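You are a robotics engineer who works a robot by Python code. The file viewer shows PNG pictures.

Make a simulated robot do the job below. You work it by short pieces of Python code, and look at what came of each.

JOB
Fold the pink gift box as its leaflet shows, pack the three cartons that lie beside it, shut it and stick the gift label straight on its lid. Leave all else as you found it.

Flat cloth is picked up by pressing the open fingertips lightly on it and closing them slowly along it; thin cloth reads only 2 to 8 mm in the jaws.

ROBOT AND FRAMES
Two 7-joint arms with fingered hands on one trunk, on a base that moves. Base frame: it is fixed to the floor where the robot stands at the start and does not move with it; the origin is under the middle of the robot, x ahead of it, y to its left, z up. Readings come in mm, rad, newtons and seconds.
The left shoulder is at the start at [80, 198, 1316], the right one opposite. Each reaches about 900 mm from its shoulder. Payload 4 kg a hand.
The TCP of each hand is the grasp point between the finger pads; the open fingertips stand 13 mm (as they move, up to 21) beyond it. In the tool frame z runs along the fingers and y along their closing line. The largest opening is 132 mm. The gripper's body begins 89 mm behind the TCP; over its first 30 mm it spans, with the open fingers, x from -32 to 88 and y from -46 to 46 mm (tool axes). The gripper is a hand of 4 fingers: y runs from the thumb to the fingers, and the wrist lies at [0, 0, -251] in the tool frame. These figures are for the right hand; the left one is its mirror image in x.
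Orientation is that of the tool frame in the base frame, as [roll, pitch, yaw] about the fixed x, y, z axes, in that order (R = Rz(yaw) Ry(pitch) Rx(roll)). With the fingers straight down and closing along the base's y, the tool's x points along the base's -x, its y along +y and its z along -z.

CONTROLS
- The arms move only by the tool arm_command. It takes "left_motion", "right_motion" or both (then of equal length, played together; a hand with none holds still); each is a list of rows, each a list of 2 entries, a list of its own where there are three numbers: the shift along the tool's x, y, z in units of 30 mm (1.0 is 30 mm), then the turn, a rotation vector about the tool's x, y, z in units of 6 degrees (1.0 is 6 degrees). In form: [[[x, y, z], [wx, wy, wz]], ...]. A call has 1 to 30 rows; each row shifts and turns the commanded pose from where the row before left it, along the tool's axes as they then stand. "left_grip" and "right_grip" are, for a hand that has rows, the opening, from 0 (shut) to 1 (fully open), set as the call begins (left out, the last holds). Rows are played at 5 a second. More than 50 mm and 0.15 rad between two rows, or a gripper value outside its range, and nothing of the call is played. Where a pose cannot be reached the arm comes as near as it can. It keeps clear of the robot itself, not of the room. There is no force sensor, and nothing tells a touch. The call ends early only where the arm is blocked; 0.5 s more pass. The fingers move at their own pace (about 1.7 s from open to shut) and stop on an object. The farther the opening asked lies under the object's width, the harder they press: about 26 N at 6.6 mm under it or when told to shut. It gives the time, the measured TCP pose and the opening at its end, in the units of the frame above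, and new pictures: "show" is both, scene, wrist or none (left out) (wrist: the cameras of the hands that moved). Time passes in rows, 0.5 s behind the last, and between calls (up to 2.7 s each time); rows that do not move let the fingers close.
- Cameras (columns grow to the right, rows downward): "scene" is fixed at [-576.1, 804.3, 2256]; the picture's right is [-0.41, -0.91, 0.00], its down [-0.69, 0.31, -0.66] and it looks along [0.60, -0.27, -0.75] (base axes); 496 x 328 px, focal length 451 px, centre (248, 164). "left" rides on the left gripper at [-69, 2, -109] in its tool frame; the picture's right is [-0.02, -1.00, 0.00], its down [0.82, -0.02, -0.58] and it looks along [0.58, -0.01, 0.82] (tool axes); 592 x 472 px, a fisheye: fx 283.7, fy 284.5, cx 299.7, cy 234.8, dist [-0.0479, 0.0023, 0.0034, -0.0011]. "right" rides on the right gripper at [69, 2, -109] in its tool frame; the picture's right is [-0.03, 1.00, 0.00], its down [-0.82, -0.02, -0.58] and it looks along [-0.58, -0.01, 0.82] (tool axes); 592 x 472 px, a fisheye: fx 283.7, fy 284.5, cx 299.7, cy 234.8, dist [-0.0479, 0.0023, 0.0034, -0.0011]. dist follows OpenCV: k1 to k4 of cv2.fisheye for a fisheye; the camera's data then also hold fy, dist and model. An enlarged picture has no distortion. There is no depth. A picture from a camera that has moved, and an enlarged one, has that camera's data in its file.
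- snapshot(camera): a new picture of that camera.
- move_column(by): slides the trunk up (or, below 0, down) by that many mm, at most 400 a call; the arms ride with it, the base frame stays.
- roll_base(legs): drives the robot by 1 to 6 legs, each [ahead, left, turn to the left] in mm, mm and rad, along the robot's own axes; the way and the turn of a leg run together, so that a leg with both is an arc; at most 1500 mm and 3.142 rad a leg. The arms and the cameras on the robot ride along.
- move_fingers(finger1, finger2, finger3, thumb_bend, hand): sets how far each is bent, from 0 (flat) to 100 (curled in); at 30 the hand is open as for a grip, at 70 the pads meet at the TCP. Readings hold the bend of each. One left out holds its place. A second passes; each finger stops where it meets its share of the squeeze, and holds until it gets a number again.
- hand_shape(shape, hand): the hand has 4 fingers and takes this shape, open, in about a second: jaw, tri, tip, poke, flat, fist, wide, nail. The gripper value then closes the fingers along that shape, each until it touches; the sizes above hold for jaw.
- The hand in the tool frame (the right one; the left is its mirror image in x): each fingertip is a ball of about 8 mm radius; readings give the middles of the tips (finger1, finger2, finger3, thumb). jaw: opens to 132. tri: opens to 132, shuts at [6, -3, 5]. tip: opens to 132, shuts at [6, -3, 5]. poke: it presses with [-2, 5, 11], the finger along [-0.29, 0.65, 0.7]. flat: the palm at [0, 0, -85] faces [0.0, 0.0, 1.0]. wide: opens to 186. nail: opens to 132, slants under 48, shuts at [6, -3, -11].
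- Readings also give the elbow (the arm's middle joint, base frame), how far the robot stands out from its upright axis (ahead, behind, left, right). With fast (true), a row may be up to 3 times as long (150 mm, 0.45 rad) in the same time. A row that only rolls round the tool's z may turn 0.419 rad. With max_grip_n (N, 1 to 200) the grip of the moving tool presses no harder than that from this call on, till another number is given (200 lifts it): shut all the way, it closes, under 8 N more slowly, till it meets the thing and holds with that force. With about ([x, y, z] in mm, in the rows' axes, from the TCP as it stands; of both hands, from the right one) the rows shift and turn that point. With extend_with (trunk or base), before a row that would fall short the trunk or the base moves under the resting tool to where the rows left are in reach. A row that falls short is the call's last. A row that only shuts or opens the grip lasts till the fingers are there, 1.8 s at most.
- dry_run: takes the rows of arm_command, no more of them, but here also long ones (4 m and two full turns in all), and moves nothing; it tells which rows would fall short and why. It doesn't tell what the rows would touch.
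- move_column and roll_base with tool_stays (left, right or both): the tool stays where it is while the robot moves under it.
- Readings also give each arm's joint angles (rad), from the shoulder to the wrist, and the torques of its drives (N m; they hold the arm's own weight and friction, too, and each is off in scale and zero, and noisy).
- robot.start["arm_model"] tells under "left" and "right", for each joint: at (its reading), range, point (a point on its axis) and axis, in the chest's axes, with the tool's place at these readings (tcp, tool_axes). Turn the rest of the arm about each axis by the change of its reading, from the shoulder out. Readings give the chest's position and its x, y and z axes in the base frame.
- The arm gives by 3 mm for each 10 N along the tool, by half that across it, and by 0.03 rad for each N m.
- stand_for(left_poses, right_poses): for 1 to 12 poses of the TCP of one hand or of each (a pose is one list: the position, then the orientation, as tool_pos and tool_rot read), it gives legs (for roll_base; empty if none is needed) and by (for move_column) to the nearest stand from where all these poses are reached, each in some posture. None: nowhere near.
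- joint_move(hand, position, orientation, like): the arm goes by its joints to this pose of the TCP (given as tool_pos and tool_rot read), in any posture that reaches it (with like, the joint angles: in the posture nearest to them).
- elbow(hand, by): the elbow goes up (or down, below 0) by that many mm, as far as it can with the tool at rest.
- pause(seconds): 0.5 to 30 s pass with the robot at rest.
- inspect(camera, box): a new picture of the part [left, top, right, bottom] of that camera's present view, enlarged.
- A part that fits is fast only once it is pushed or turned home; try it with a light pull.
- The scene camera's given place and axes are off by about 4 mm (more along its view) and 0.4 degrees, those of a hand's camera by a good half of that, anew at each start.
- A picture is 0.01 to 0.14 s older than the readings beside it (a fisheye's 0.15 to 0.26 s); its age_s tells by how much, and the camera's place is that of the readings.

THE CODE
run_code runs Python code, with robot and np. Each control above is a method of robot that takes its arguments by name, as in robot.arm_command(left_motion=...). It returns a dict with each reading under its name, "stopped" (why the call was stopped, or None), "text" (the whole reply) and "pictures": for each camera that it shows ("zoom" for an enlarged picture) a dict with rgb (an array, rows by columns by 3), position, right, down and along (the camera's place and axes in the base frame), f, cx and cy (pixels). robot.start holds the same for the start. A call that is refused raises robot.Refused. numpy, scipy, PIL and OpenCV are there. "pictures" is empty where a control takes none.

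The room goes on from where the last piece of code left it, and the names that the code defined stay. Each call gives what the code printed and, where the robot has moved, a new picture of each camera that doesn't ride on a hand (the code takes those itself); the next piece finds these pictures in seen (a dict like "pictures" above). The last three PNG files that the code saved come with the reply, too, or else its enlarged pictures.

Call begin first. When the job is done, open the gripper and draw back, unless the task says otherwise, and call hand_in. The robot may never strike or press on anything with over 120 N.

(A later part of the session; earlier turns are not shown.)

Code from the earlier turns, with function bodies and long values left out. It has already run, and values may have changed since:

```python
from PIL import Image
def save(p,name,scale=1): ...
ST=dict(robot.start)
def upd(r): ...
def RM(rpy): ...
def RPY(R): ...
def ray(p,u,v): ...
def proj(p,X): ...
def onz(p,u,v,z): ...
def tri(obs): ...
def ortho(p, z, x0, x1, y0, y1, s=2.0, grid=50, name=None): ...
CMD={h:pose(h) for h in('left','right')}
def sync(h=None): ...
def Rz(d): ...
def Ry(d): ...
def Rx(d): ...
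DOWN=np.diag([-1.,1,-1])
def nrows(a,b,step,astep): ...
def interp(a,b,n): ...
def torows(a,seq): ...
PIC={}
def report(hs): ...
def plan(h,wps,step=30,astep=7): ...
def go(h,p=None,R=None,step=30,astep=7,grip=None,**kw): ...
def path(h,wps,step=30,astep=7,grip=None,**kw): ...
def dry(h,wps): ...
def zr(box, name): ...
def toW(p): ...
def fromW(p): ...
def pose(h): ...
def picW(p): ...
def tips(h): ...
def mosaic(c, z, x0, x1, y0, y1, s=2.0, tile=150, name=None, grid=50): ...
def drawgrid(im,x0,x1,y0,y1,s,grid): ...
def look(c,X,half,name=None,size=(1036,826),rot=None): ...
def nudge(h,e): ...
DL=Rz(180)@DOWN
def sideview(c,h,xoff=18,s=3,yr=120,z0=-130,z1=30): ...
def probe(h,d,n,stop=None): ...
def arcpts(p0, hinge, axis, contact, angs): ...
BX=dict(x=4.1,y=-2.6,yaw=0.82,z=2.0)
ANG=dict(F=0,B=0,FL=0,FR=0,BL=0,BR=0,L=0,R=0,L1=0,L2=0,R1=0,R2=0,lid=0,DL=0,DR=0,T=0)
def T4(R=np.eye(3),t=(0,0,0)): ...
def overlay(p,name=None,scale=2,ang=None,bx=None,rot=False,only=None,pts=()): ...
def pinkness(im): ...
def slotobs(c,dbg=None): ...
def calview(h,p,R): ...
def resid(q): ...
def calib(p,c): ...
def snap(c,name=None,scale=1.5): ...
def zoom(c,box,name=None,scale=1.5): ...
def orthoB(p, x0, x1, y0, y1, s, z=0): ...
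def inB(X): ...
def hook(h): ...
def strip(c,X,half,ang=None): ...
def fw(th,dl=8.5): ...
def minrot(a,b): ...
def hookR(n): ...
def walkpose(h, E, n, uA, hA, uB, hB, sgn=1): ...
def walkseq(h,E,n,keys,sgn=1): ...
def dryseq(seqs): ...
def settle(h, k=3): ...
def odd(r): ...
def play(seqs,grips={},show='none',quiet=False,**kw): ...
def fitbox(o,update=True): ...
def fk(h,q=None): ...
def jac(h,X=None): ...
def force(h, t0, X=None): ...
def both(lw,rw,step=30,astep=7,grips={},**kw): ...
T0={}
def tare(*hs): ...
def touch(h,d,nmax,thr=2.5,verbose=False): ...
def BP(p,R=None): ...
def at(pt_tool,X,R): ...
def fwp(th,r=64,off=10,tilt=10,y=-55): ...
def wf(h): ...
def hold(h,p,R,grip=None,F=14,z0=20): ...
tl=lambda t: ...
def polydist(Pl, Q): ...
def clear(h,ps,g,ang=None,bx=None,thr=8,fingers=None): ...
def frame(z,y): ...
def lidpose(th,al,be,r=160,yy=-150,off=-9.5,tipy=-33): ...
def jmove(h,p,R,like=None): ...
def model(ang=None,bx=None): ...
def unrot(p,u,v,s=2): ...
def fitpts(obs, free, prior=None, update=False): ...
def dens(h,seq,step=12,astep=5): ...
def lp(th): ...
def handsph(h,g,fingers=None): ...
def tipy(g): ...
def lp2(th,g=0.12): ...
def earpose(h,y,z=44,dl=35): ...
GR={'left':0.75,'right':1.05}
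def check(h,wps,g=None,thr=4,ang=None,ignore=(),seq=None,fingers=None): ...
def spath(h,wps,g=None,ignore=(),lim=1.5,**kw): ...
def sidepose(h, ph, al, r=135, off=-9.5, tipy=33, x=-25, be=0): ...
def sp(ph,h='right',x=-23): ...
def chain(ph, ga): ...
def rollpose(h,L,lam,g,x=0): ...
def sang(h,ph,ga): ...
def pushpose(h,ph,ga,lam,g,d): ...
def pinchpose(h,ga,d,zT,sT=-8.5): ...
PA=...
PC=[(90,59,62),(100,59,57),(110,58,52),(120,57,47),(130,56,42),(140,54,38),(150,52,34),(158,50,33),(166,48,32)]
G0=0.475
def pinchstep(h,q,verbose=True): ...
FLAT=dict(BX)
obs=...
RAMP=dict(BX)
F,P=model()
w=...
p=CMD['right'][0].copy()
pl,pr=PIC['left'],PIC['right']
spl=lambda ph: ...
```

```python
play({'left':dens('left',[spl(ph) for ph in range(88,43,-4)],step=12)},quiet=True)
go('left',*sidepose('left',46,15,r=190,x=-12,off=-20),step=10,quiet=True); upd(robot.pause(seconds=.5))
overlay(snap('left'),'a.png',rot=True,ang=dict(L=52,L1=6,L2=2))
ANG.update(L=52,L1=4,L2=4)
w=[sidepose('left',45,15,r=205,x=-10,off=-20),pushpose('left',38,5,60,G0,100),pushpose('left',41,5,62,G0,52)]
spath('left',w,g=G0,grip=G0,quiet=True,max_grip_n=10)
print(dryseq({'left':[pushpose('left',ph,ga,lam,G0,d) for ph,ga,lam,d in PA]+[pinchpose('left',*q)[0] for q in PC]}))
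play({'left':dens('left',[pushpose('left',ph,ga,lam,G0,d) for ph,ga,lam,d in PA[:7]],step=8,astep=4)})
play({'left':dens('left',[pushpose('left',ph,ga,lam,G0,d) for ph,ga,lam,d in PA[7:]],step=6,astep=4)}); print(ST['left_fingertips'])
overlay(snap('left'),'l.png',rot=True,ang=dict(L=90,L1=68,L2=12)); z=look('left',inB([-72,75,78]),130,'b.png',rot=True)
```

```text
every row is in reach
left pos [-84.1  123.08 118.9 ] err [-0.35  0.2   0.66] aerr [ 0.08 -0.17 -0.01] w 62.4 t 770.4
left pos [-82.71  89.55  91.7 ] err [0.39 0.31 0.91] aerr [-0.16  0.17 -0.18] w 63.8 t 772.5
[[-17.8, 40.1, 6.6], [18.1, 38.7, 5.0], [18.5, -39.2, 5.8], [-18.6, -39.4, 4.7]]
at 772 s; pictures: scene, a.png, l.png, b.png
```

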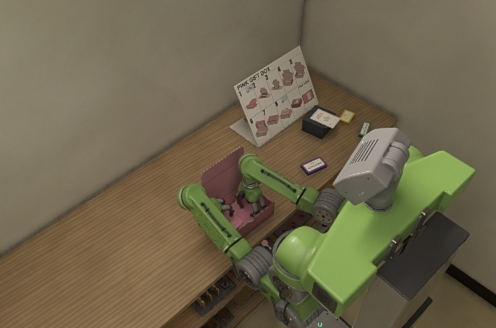

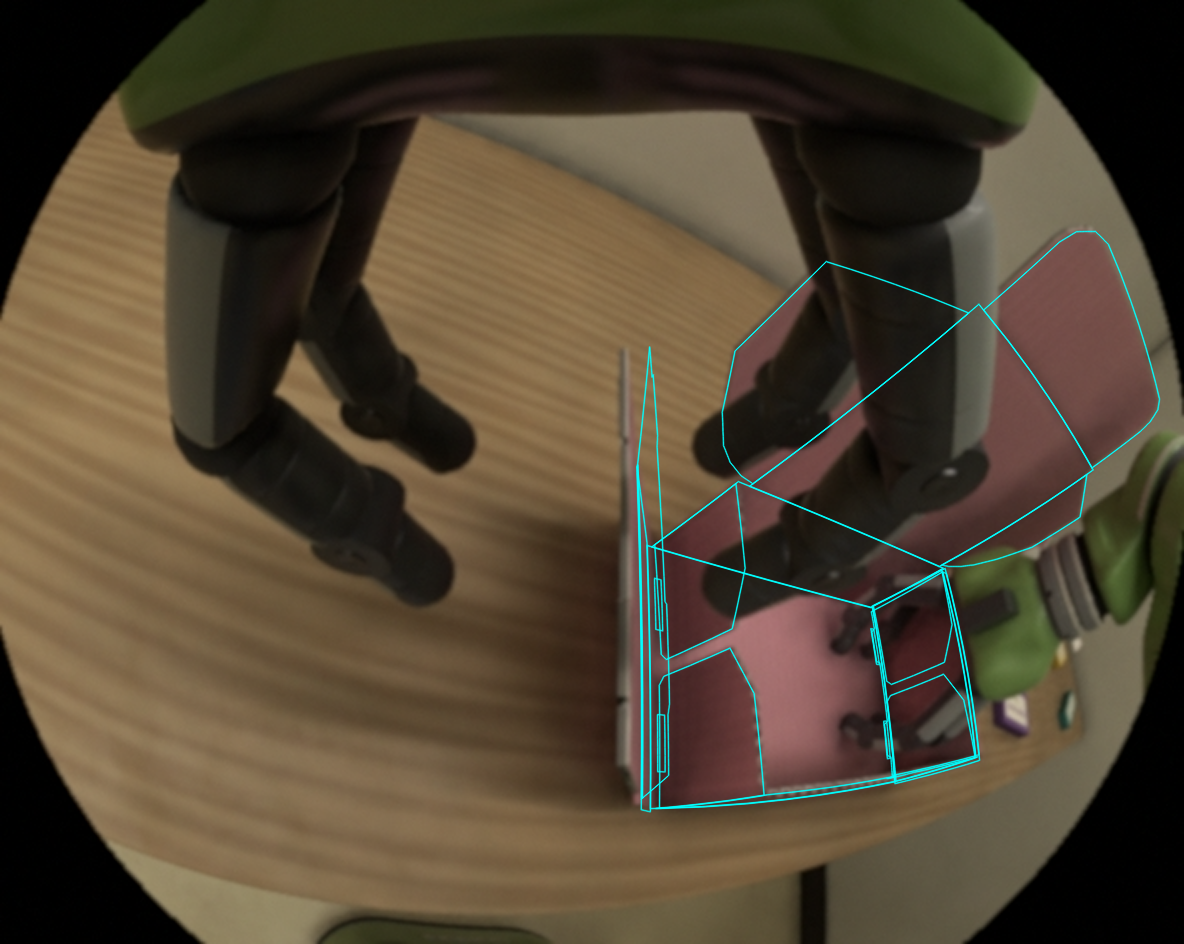

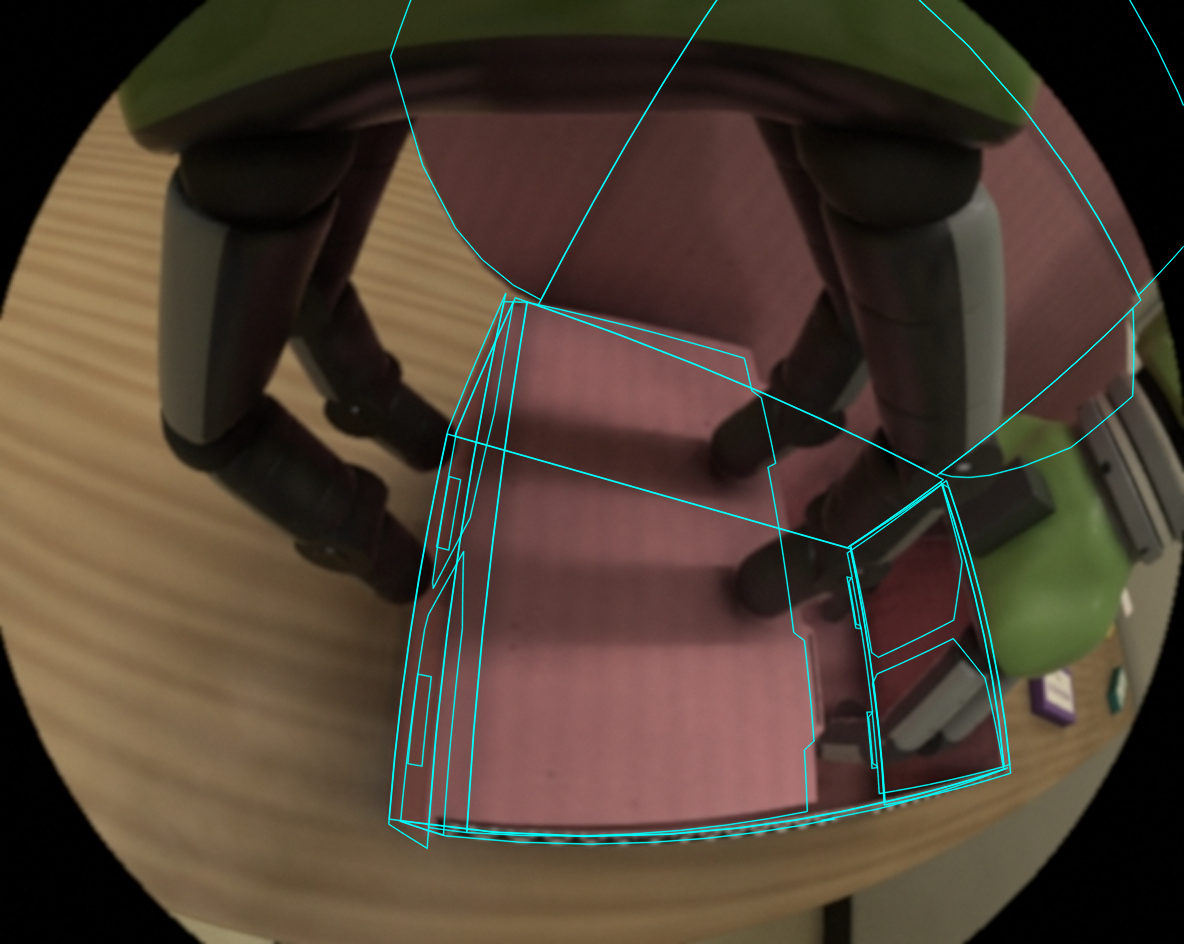

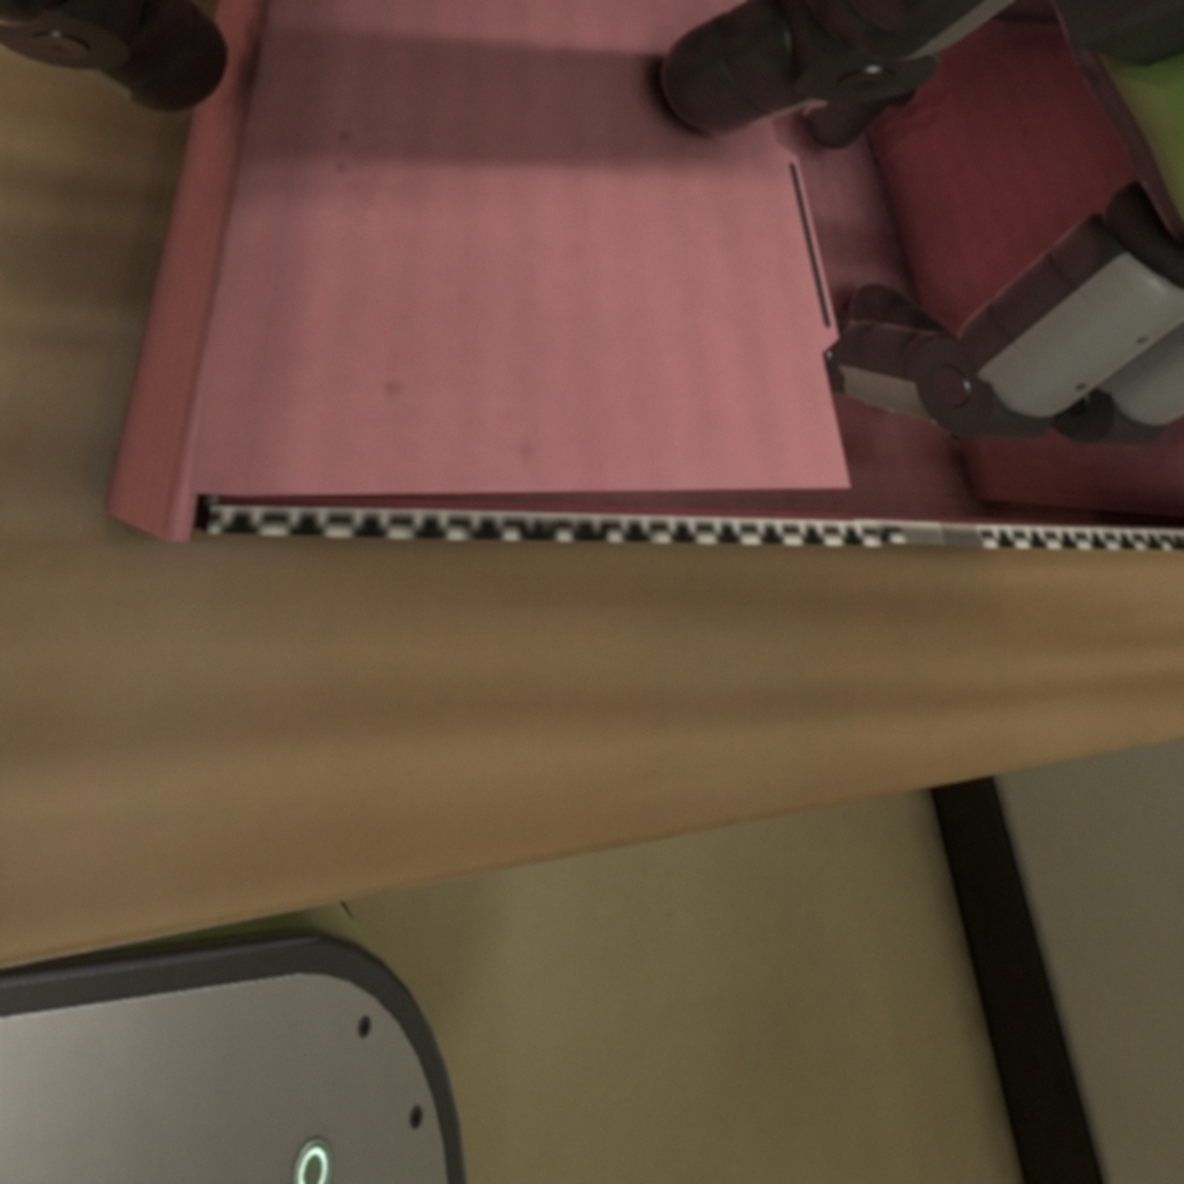

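```python
tare('left'); nudge('left',[0,0,1.5])
for q in PC:
    pinchstep('left',q)
    if q[0]==130: overlay(snap('left'),'a.png',rot=True,ang=dict(L=90,L1=85,L2=45))
snap('right'); z=look('right',inB([0,108,10]),80,'r.png')
overlay(snap('left'),'l.png',rot=True,ang=dict(L=90,L1=88,L2=78));
```

```text
90 asked 61.7 61.8 [ 39.4  38.7 -39.2 -39.4] [-0.06 -0.53 -1.22] [-0.01  0.91 -0.25]
100 asked 60.9 61.4 [ 37.1  38.1 -38.5 -39.4] [ 1.   -1.19 -1.41] [ 0.52  0.2  -0.82]
110 asked 57.9 58.9 [ 37.2  38.1 -36.7 -36.6] [-0.21 -0.9  -0.34] [ 0.03  0.12 -0.75]
120 asked 53.7 51.0 [ 32.1  32.3 -34.3 -34.1] [ 0.17  0.54 -0.26] [-0.49  2.01 -0.83]
130 asked 48.3 47.7 [ 31.1  31.2 -30.9 -31.8] [-0.73  1.06  0.4 ] [ 0.38  1.15 -1.03]
140 asked 41.3 42.4 [ 28.   27.2 -27.3 -29. ] [-0.58 -0.18 -1.17] [-0.54 -0.21 -0.01]
150 asked 33.6 33.4 [ 23.7  23.6 -23.  -23.9] [-1.48  0.41 -0.38] [ 0.25  1.36 -1.02]
158 asked 26.9 27.5 [ 19.8  19.9 -20.3 -21.3] [-0.42  1.18 -1.2 ] [ 0.19  1.29 -0.57]
166 asked 20.3 25.1 [ 16.8  18.3 -17.1 -17.3] [ 0.61 -1.28 -0.63] [-1.37 -0.65  0.12]
at 794 s; pictures: scene, a.png, r.png, l.png
```

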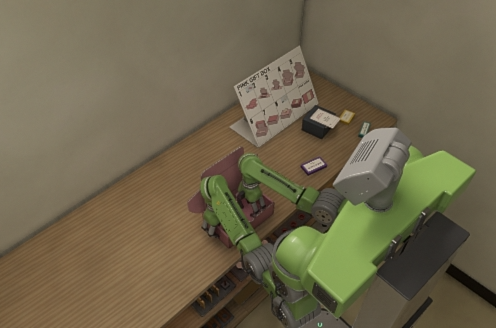

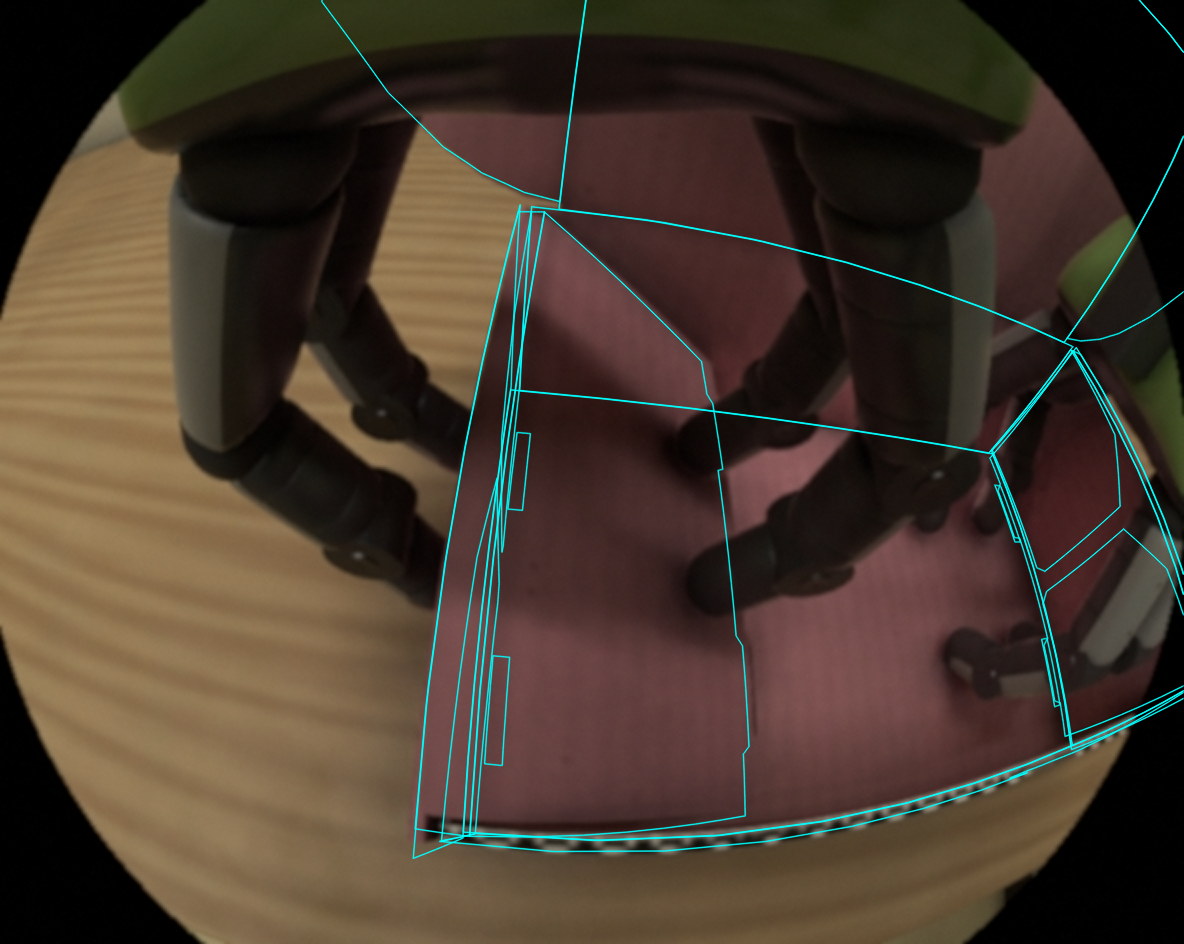

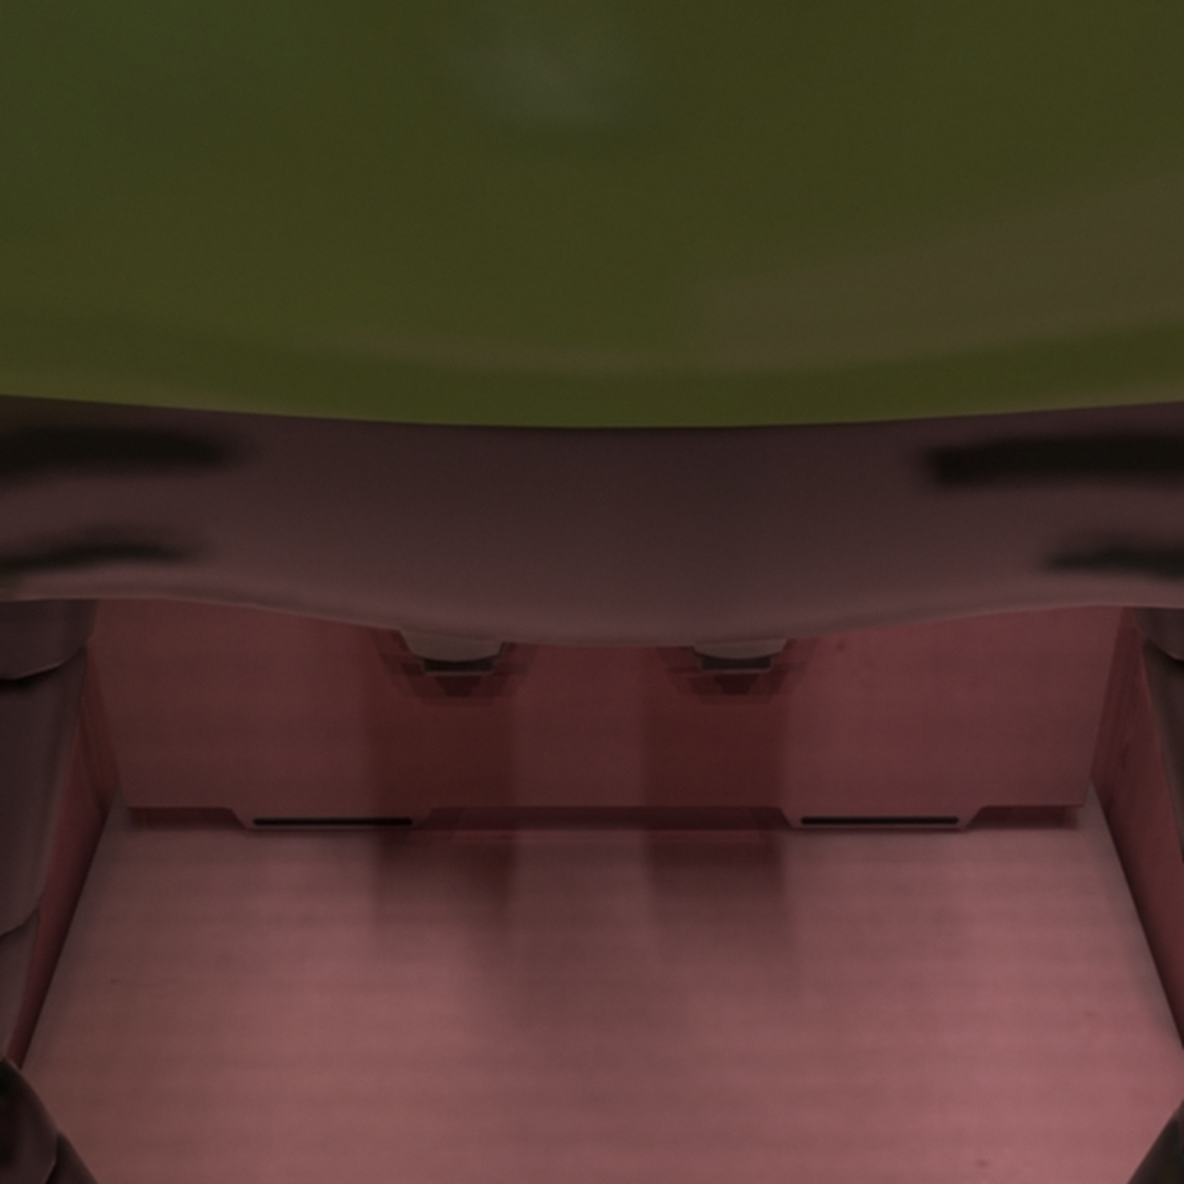

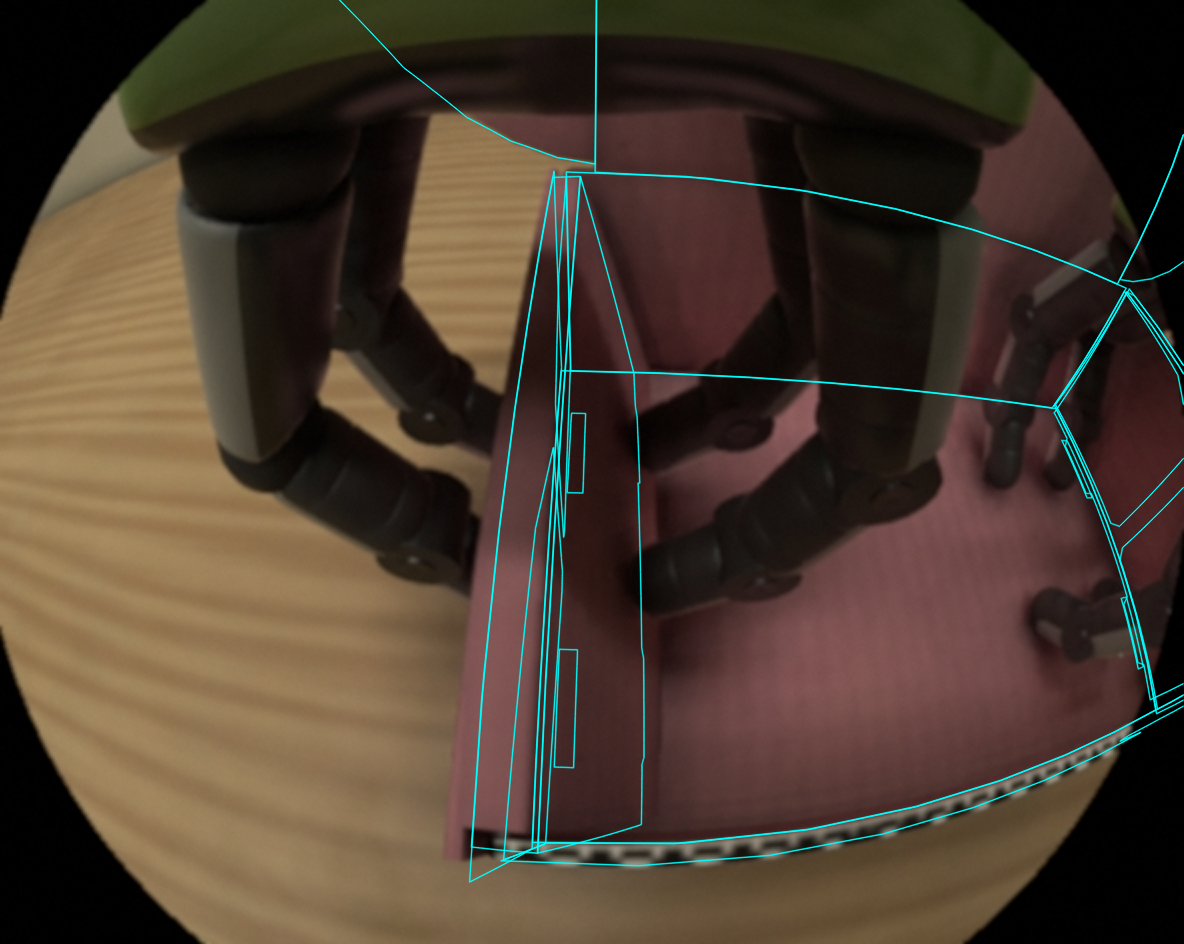

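```python
pinchstep('left',(174,48,29))
ps,g,lam=pinchpose('left',180,48,27.5)
go('left',*ps,step=1,grip=0.0,quiet=True,max_grip_n=18); upd(robot.pause(seconds=1.5)); print(ST['left_width'],np.array(ST['left_fingertips'])[:,1:].ravel(),force('left',T0['left']))
if ST['left_width']>17.5:
    go('left',grip=0.0,quiet=True,max_grip_n=200); upd(robot.pause(seconds=1.5)); print(ST['left_width'])
snap('right'); z=look('right',inB([0,108,10]),80,'r.png')
```

```text
174 asked 14.0 24.7 [ 17.6  18.6 -15.8 -17.3] [ 0.5  -2.62  0.94] [-1.32 -6.7   3.88]
16.9 [ 10.3   1.9   9.7   1.5  -9.    2.3 -10.    2. ] [-1.57  1.84  3.16]
at 799 s; pictures: scene, r.png
```

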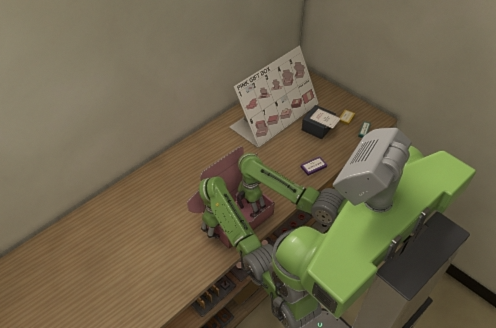

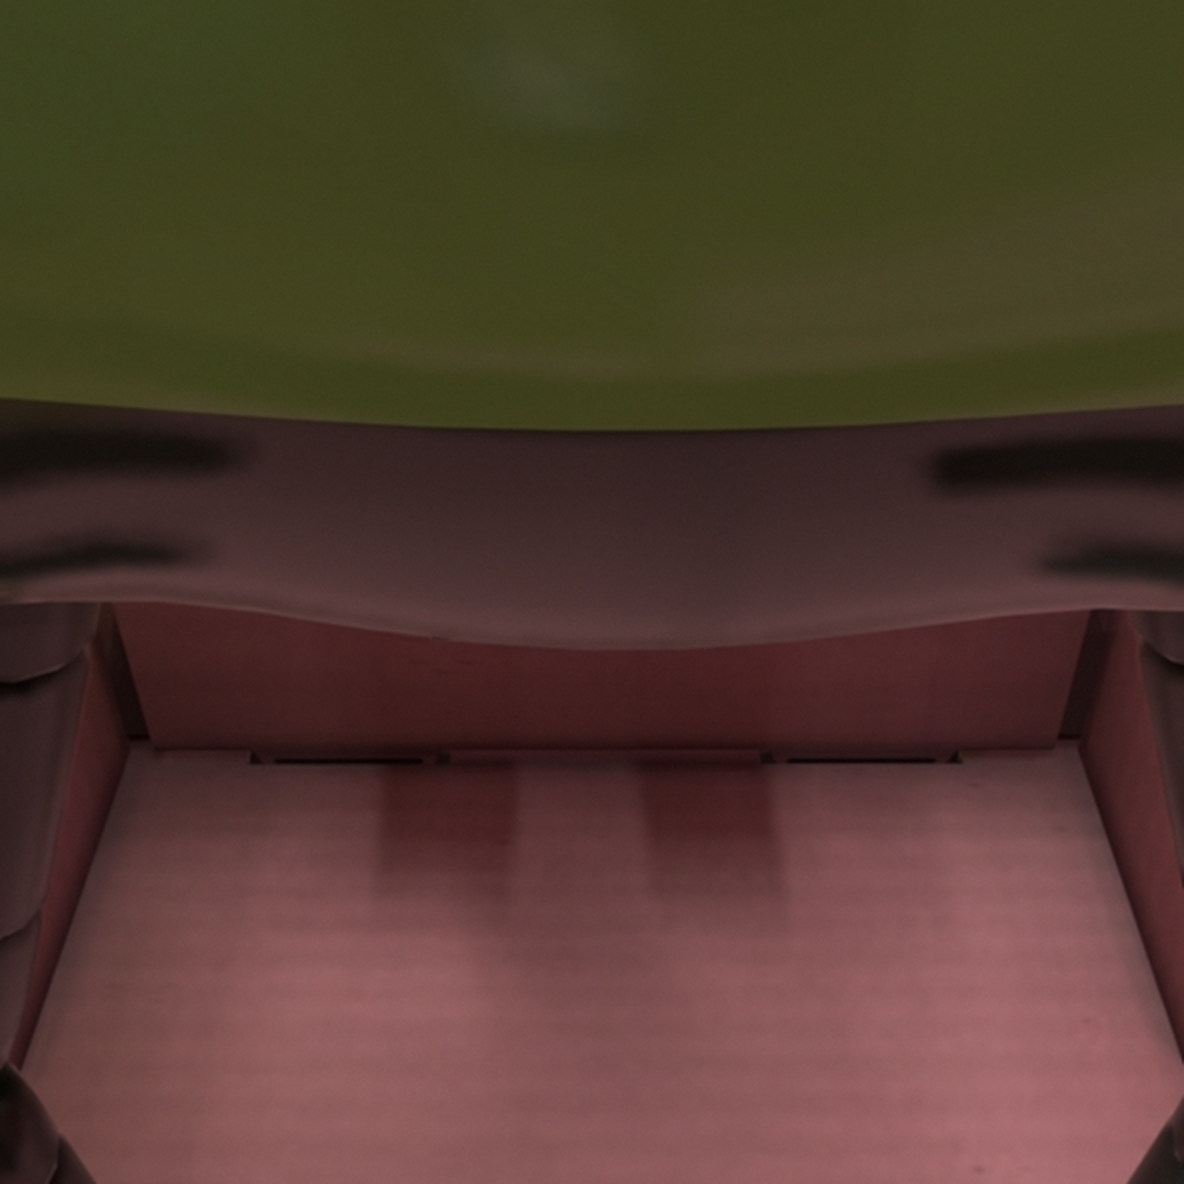

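```python
import inspect as _insp
report()
print(ANG,BX,GR)
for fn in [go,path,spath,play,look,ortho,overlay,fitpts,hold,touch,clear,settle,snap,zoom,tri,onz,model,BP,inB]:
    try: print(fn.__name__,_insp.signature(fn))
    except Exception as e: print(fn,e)
p=snap('right')
from PIL import Image
Image.fromarray(p['rgb']).rotate(180).save('a.png')
```

```text
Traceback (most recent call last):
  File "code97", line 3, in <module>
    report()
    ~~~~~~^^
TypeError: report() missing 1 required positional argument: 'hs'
at 799 s; pictures: none, as the robot has not moved
```

```python
report(['left','right'])
print(ANG,BX,GR)
p=snap('right')
from PIL import Image
Image.fromarray(p['rgb']).rotate(180).save('a.png')
```

```text
left pos [-83.45 107.69  33.5 ] err [-0.    0.55  0.1 ] aerr [-0.02 -0.06  0.05] w 16.9 t 798.7
right pos [-78.12 -65.53  18.2 ] err [ 1.99  1.26 11.7 ] aerr [ 0.23 -0.2   0.15] w 40.4 t 798.7
{'F': 91, 'B': 89, 'FL': 91, 'FR': 90, 'BL': 91, 'BR': 90, 'L': 52, 'R': 90, 'L1': 4, 'L2': 4, 'R1': 90, 'R2': 90, 'lid': 1, 'DL': 0, 'DR': 1, 'T': 0} {'x': -81.3, 'y': -4.8, 'yaw': 1.1, 'z': 2, 'pitch': 0, 'roll': 0} {'left': np.float64(0.10573244024727405), 'right': 0.3}
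at 799 s; pictures: a.png
```

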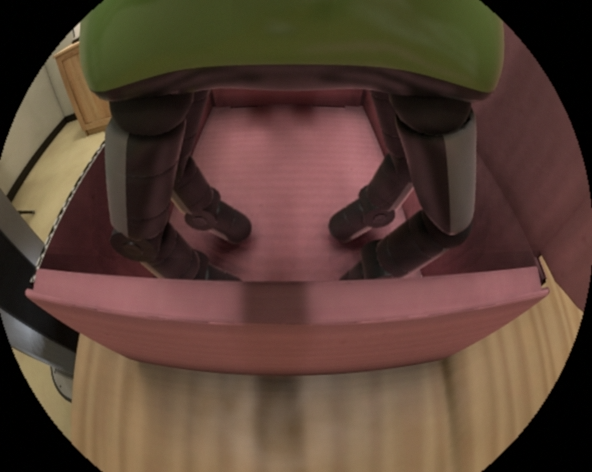

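```python
ANG.update(L=90,L1=90,L2=90,FL=90,BL=90)
print(CMD['left'][0], np.round(CMD['left'][1],2))
play({'left':[CMD['left']]*3},grips={'left':0.28})
GR['left']=0.28
print(tips('left'))
p=snap('right'); Image.fromarray(p['rgb']).rotate(180).resize((1184,944)).save('a.png')
p=snap('left'); Image.fromarray(p['rgb']).rotate(180).resize((1184,944)).save('b.png')
```

```text
[-83.45 107.14  33.4 ] [[ 1.    0.02 -0.  ]
 [ 0.02 -1.    0.01]
 [ 0.   -0.01 -1.  ]]
left pos [-84.23 106.88  31.3 ] err [-0.78 -0.26 -2.1 ] aerr [-0.02  0.06 -0.01] w 37.3 t 800.8
[[-101.84   80.68   26.02]
 [ -65.94   81.37   25.89]
 [ -67.33  133.45   26.28]
 [-103.83  132.66   25.72]]
at 801 s; pictures: scene, a.png, b.png
```

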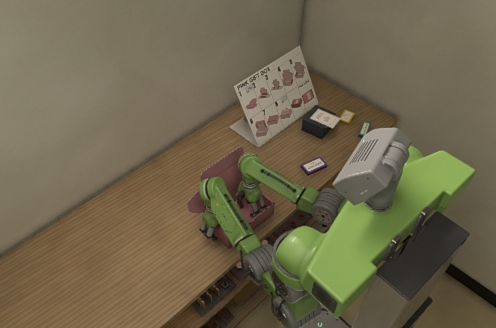

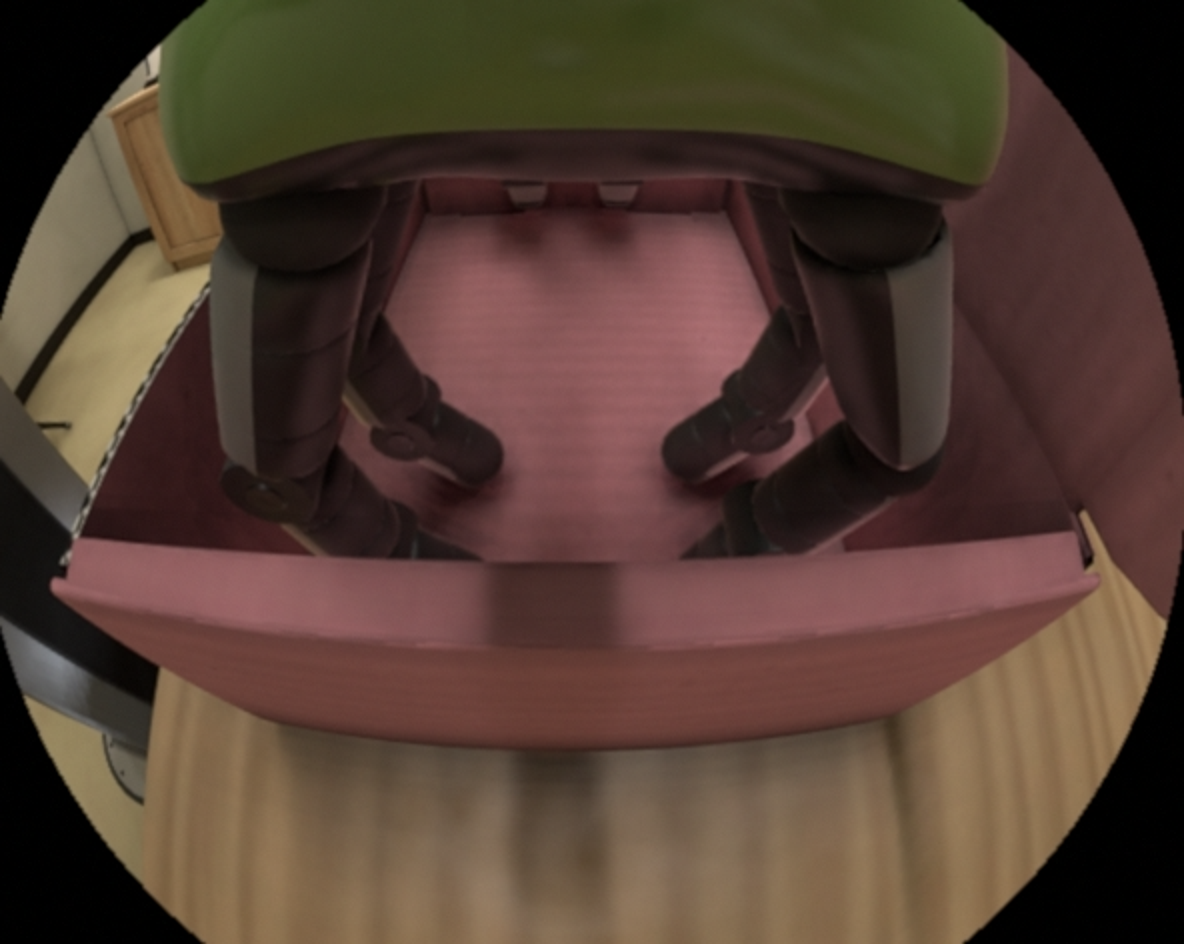

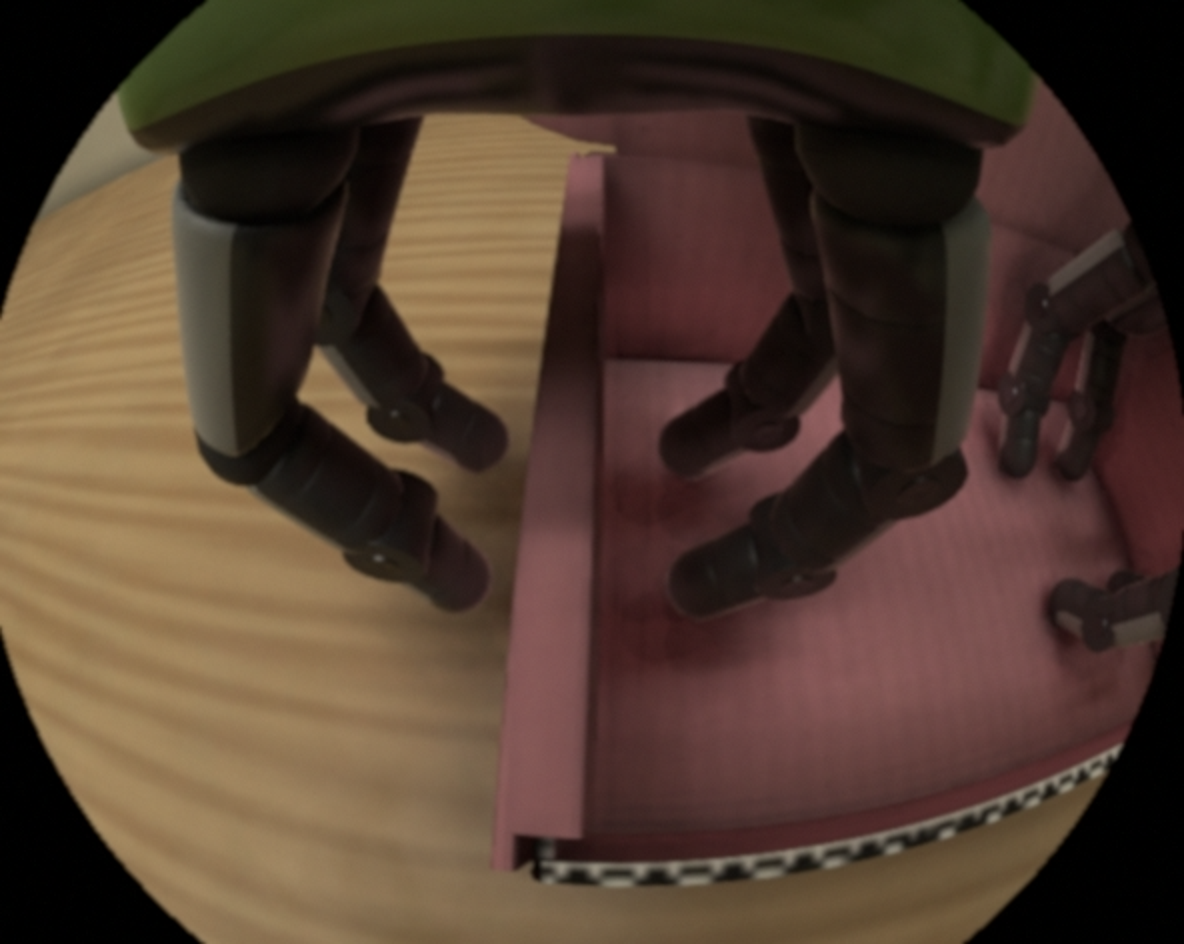

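```python
pl,Rl=CMD['left']; pr,Rr=CMD['right']
print(pl,pr)
go('left',pl+[0,0,85],Rl,step=20)
go('right',pr+[0,0,25],Rr,step=10)
print(check('right',[(np.array([pr[0],pr[1],115]),Rr)]))
go('right',np.array([pr[0],pr[1],115]),Rr,step=20)
settle('left');settle('right')
p=snap('right'); overlay(p,'a.png',rot=True)
p=snap('left'); overlay(p,'b.png',rot=True)
```

```text
[-83.45 107.14  33.4 ] [-80.11 -66.79   6.5 ]
left pos [-84.16 106.76 117.3 ] err [-0.71 -0.38 -1.1 ] aerr [-0.02  0.06 -0.01] w 37.3 t 802.3
right pos [-79.13 -67.42  31.6 ] err [ 0.98 -0.63  0.1 ] aerr [ 0.23 -0.14  0.15] w 40.9 t 804.0
{}
right pos [-80.73 -66.5  113.9 ] err [-0.62  0.29 -1.1 ] aerr [ 0.23 -0.14  0.15] w 40.9 t 805.4
at 810 s; pictures: scene, a.png, b.png
```

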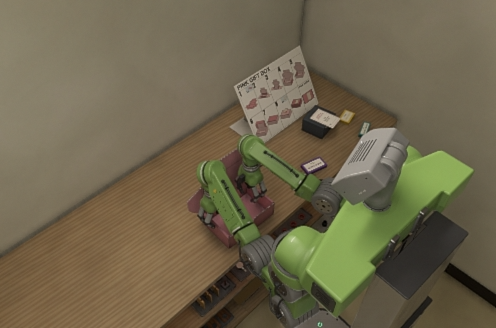

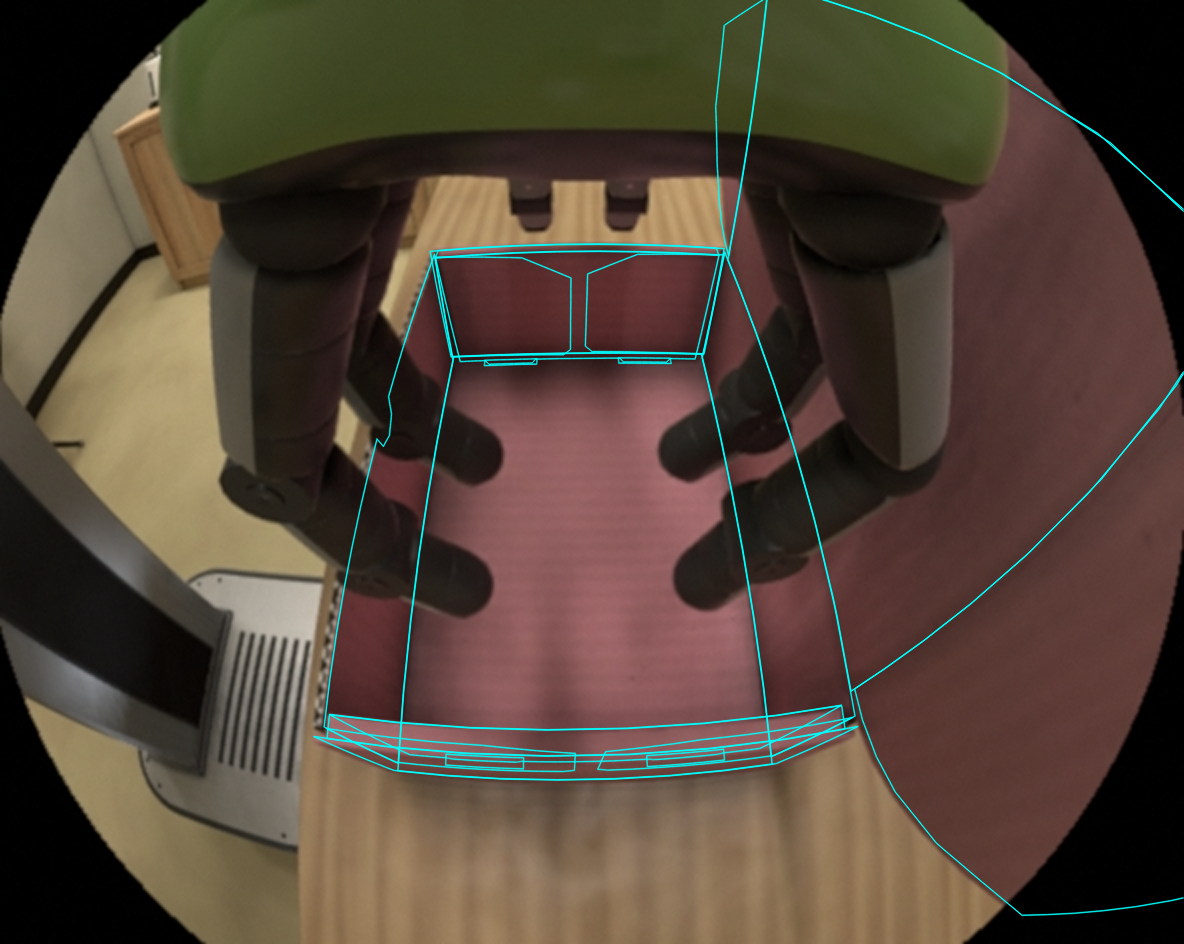

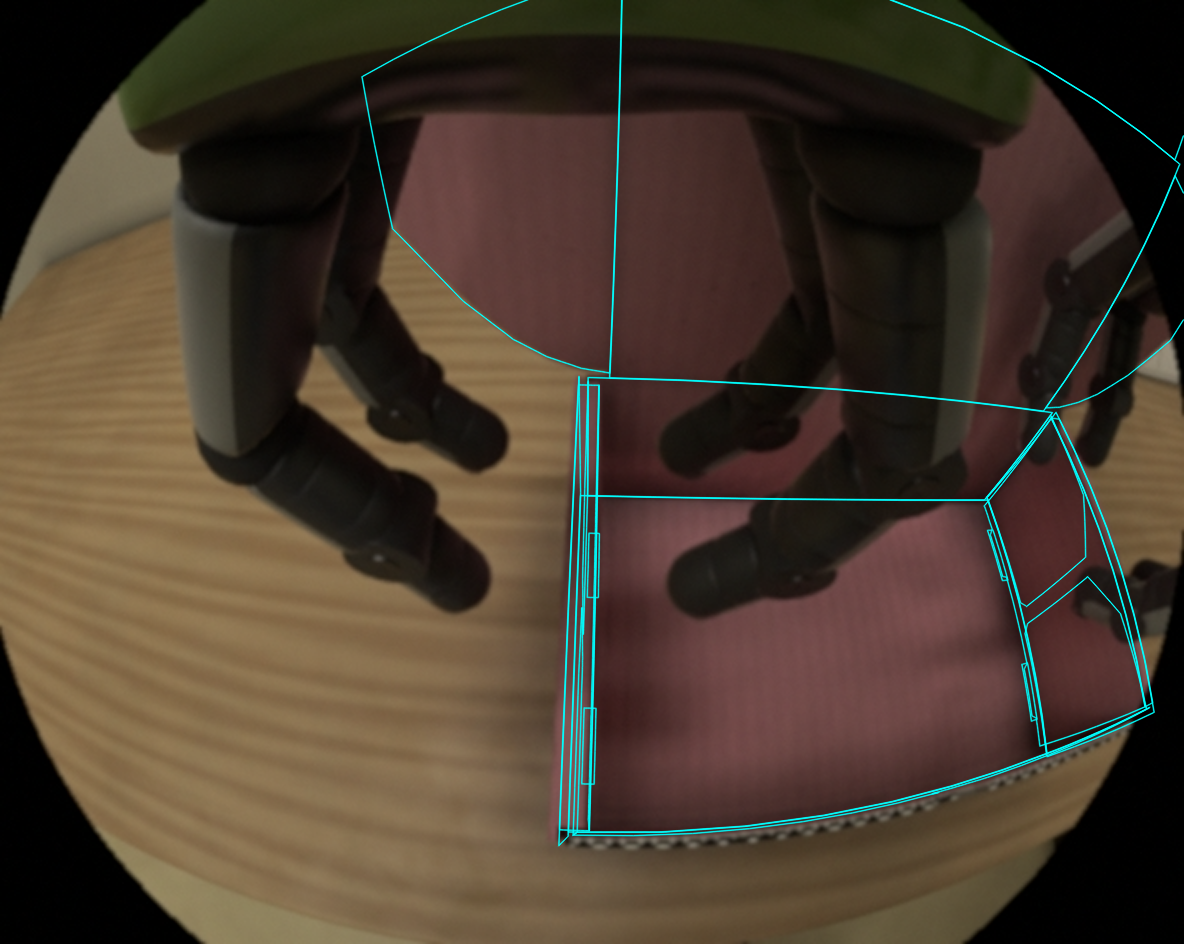

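```python
print({k:(v if k not in('pictures','text') else None) for k,v in ST.items()}.keys())
print(ST['text'][:3000] if 'text' in ST else '')
wl=[(np.array([-150,200,170.]),DL),(np.array([-200,260,190.]),DL)]
print(check('left',wl),dry('left',wl))
wr=[(np.array([-110,-110,160.]),Rz(60)@DOWN),(np.array([-150,-330,200.]),DOWN)]
print(check('right',wr),dry('right',wr))
z=zoom('scene',[270,80,400,190],'a.png')
```

```text
dict_keys(['stopped', 'text', 'time_s', 'left_tool_pos', 'left_tool_rot', 'left_width', 'left_shape', 'left_bend', 'left_fingertips', 'left_joint angles', 'left_joint torques', 'left_elbow', 'right_tool_pos', 'right_tool_rot', 'right_width', 'right_shape', 'right_bend', 'right_fingertips', 'right_joint angles', 'right_joint torques', 'right_elbow', 'trunk travel left (down, up)', 'robot x, y, heading', 'stands out', 'chest position', 'chest axes', 'pictures', 'arm_model', "right joints allow a turn about the tool's z of", 'right hand out of reach, approached as far as the arm can', "left joints allow a turn about the tool's z of", 'left hand out of reach, approached as far as the arm can'])
time_s: 810.3
left_tool_pos: [307.1, 529.1, 917.3]
left_tool_rot: [-3.134, 0.002, 0.32]
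left_width: 37.3
left_shape: jaw
left_bend: [59.0, 59.0, 59.0, 59.0]
left_fingertips: [[-18.1, 25.9, 5.1], [17.8, 25.9, 5.2], [17.4, -26.2, 5.2], [-19.1, -26.1, 5.8]]
left_joint angles: [-0.182, -0.072, 1.553, 0.464, 1.005, -2.536, -0.361]
left_joint torques: [-1.55, 8.46, 15.95, 8.19, -0.03, -0.03, 0.04]
left_elbow: [9.5, 490.0, 1090.5]
right_tool_pos: [360.3, 363.7, 914.5]
right_tool_rot: [3.141, 0.004, -1.247]
right_width: 40.9
right_shape: jaw
right_bend: [58.0, 58.0, 58.0, 57.0]
right_fingertips: [[17.7, 28.4, 5.1], [-18.4, 27.4, 5.5], [-18.7, -28.1, 5.5], [18.3, -27.4, 5.0]]
right_joint angles: [-0.302, 0.019, 1.449, 0.478, 1.007, -2.524, -1.857]
right_joint torques: [-0.04, 8.63, 10.44, 5.92, -0.2, -0.03, -0.02]
right_elbow: [112.2, 193.8, 1088.7]
right joints allow a turn about the tool's z of: [4.887, -1.396]
trunk travel left (down, up): [-648.0, 192.0]
robot x, y, heading: [-164.0, 254.9, 0.303]
stands out: [600.0, 275.0, 277.0, 283.0]
chest position: [-161.8, 259.4, 1237.9]
chest axes: [[0.955, 0.2967, -0.0025], [-0.2967, 0.955, -0.0002], [0.0023, 0.0009, 1.0]]
{} left hand would fall short: row 1, 2 (row 1: joint 3, 6 at its end (1 is at the shoulder); short by 60.0 mm and 0.0 rad; the last pose is in reach with the trunk moved by 100.0 mm; with extend_with the robot looks for a place from which the rows are in reach)
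left fingertips at the last pose, as now bent (base frame): [[140.0, 609.0, 984.0], [174.0, 620.0, 984.0], [159.0, 670.0, 985.0], [124.0, 659.0, 985.0]]
{} right hand would fall short: row 3, 4, 5 (row 3: joint 3, 6 at its end (1 is at the shoulder); short by 69.0 mm and 0.297 rad; the last pose is in reach with the trunk moved by 100.0 mm; with extend_with the robot looks for a place from which the rows are in reach)
right fingertips at the last pose, as now bent (base frame): [[348.0, 112.0, 994.0], [382.0, 123.0, 994.0], [399.0, 69.0, 995.0], [364.0, 58.0, 994.0]]
at 810 s; pictures: scene, a.png
```

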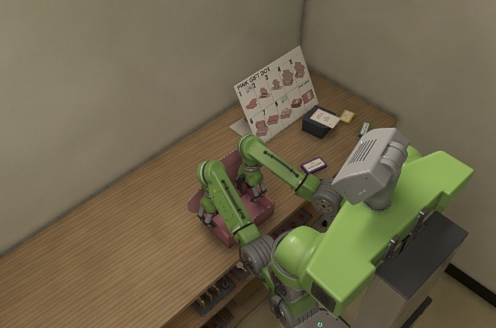

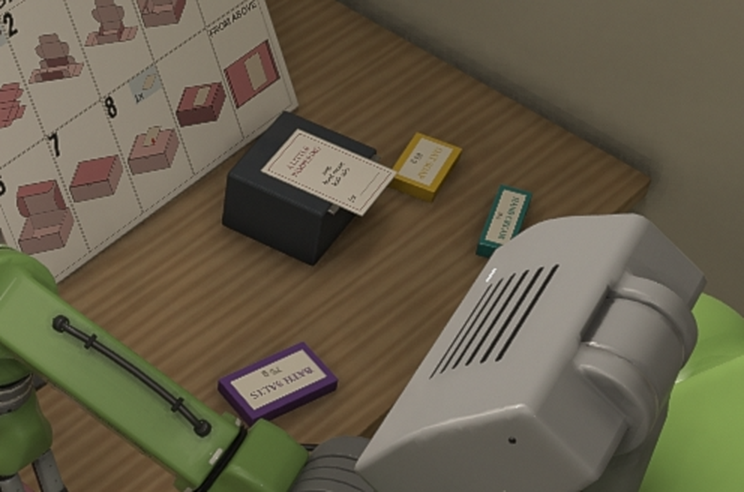

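```python
r=upd(robot.move_column(by=110)); print(r['stopped'], r['chest position']); sync(); report(['left','right'])
wl=[(np.array([-150,200,220.]),DL),(np.array([-200,260,200.]),DL)]
print(check('left',wl),dry('left',wl))
wr=[(np.array([-130,-110,215.]),Rz(60)@DOWN),(np.array([-140,-250,200.]),DOWN),(np.array([-110,-420,170.]),DOWN)]
print(check('right',wr),dry('right',wr))
```

```text
None [-161.2, 260.0, 1346.6]
left pos [-82.28 107.74 226.9 ] err [0. 0. 0.] aerr [0. 0. 0.] w 37.3 t 812.2
right pos [-79.95 -65.7  224.  ] err [0. 0. 0.] aerr [0. 0. 0.] w 40.9 t 812.2
{} every row is in reach
left fingertips at the last pose, as now bent (base frame): [[141.0, 609.0, 996.0], [175.0, 619.0, 996.0], [160.0, 669.0, 996.0], [124.0, 658.0, 996.0]]
{} every row is in reach
right fingertips at the last pose, as now bent (base frame): [[412.0, 37.0, 965.0], [447.0, 48.0, 965.0], [463.0, -6.0, 965.0], [429.0, -16.0, 965.0]]
at 812 s; pictures: scene
```

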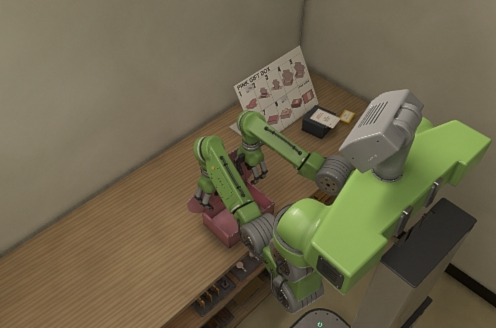

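```python
path('left',wl)
path('right',wr,grip=1.0); GR['right']=1.0
settle('right')
PA=snap('right')
Image.fromarray(PA['rgb']).rotate(180).resize((1184,944)).save('a.png')
ortho(PA,18,-200,20,-540,-320,s=4,grid=20,name='b.png')
```

```text
left pos [-201.02  259.52  199.4 ] err [-1.02 -0.48 -0.6 ] aerr [ 0.26 -0.23  0.  ] w 37.3 t 814.2
right pos [-113.02 -421.04  169.5 ] err [-3.02 -1.04 -0.5 ] aerr [ 0.15 -0.34 -0.02] w 132.0 t 819.2
at 821 s; pictures: scene, a.png, b.png
```

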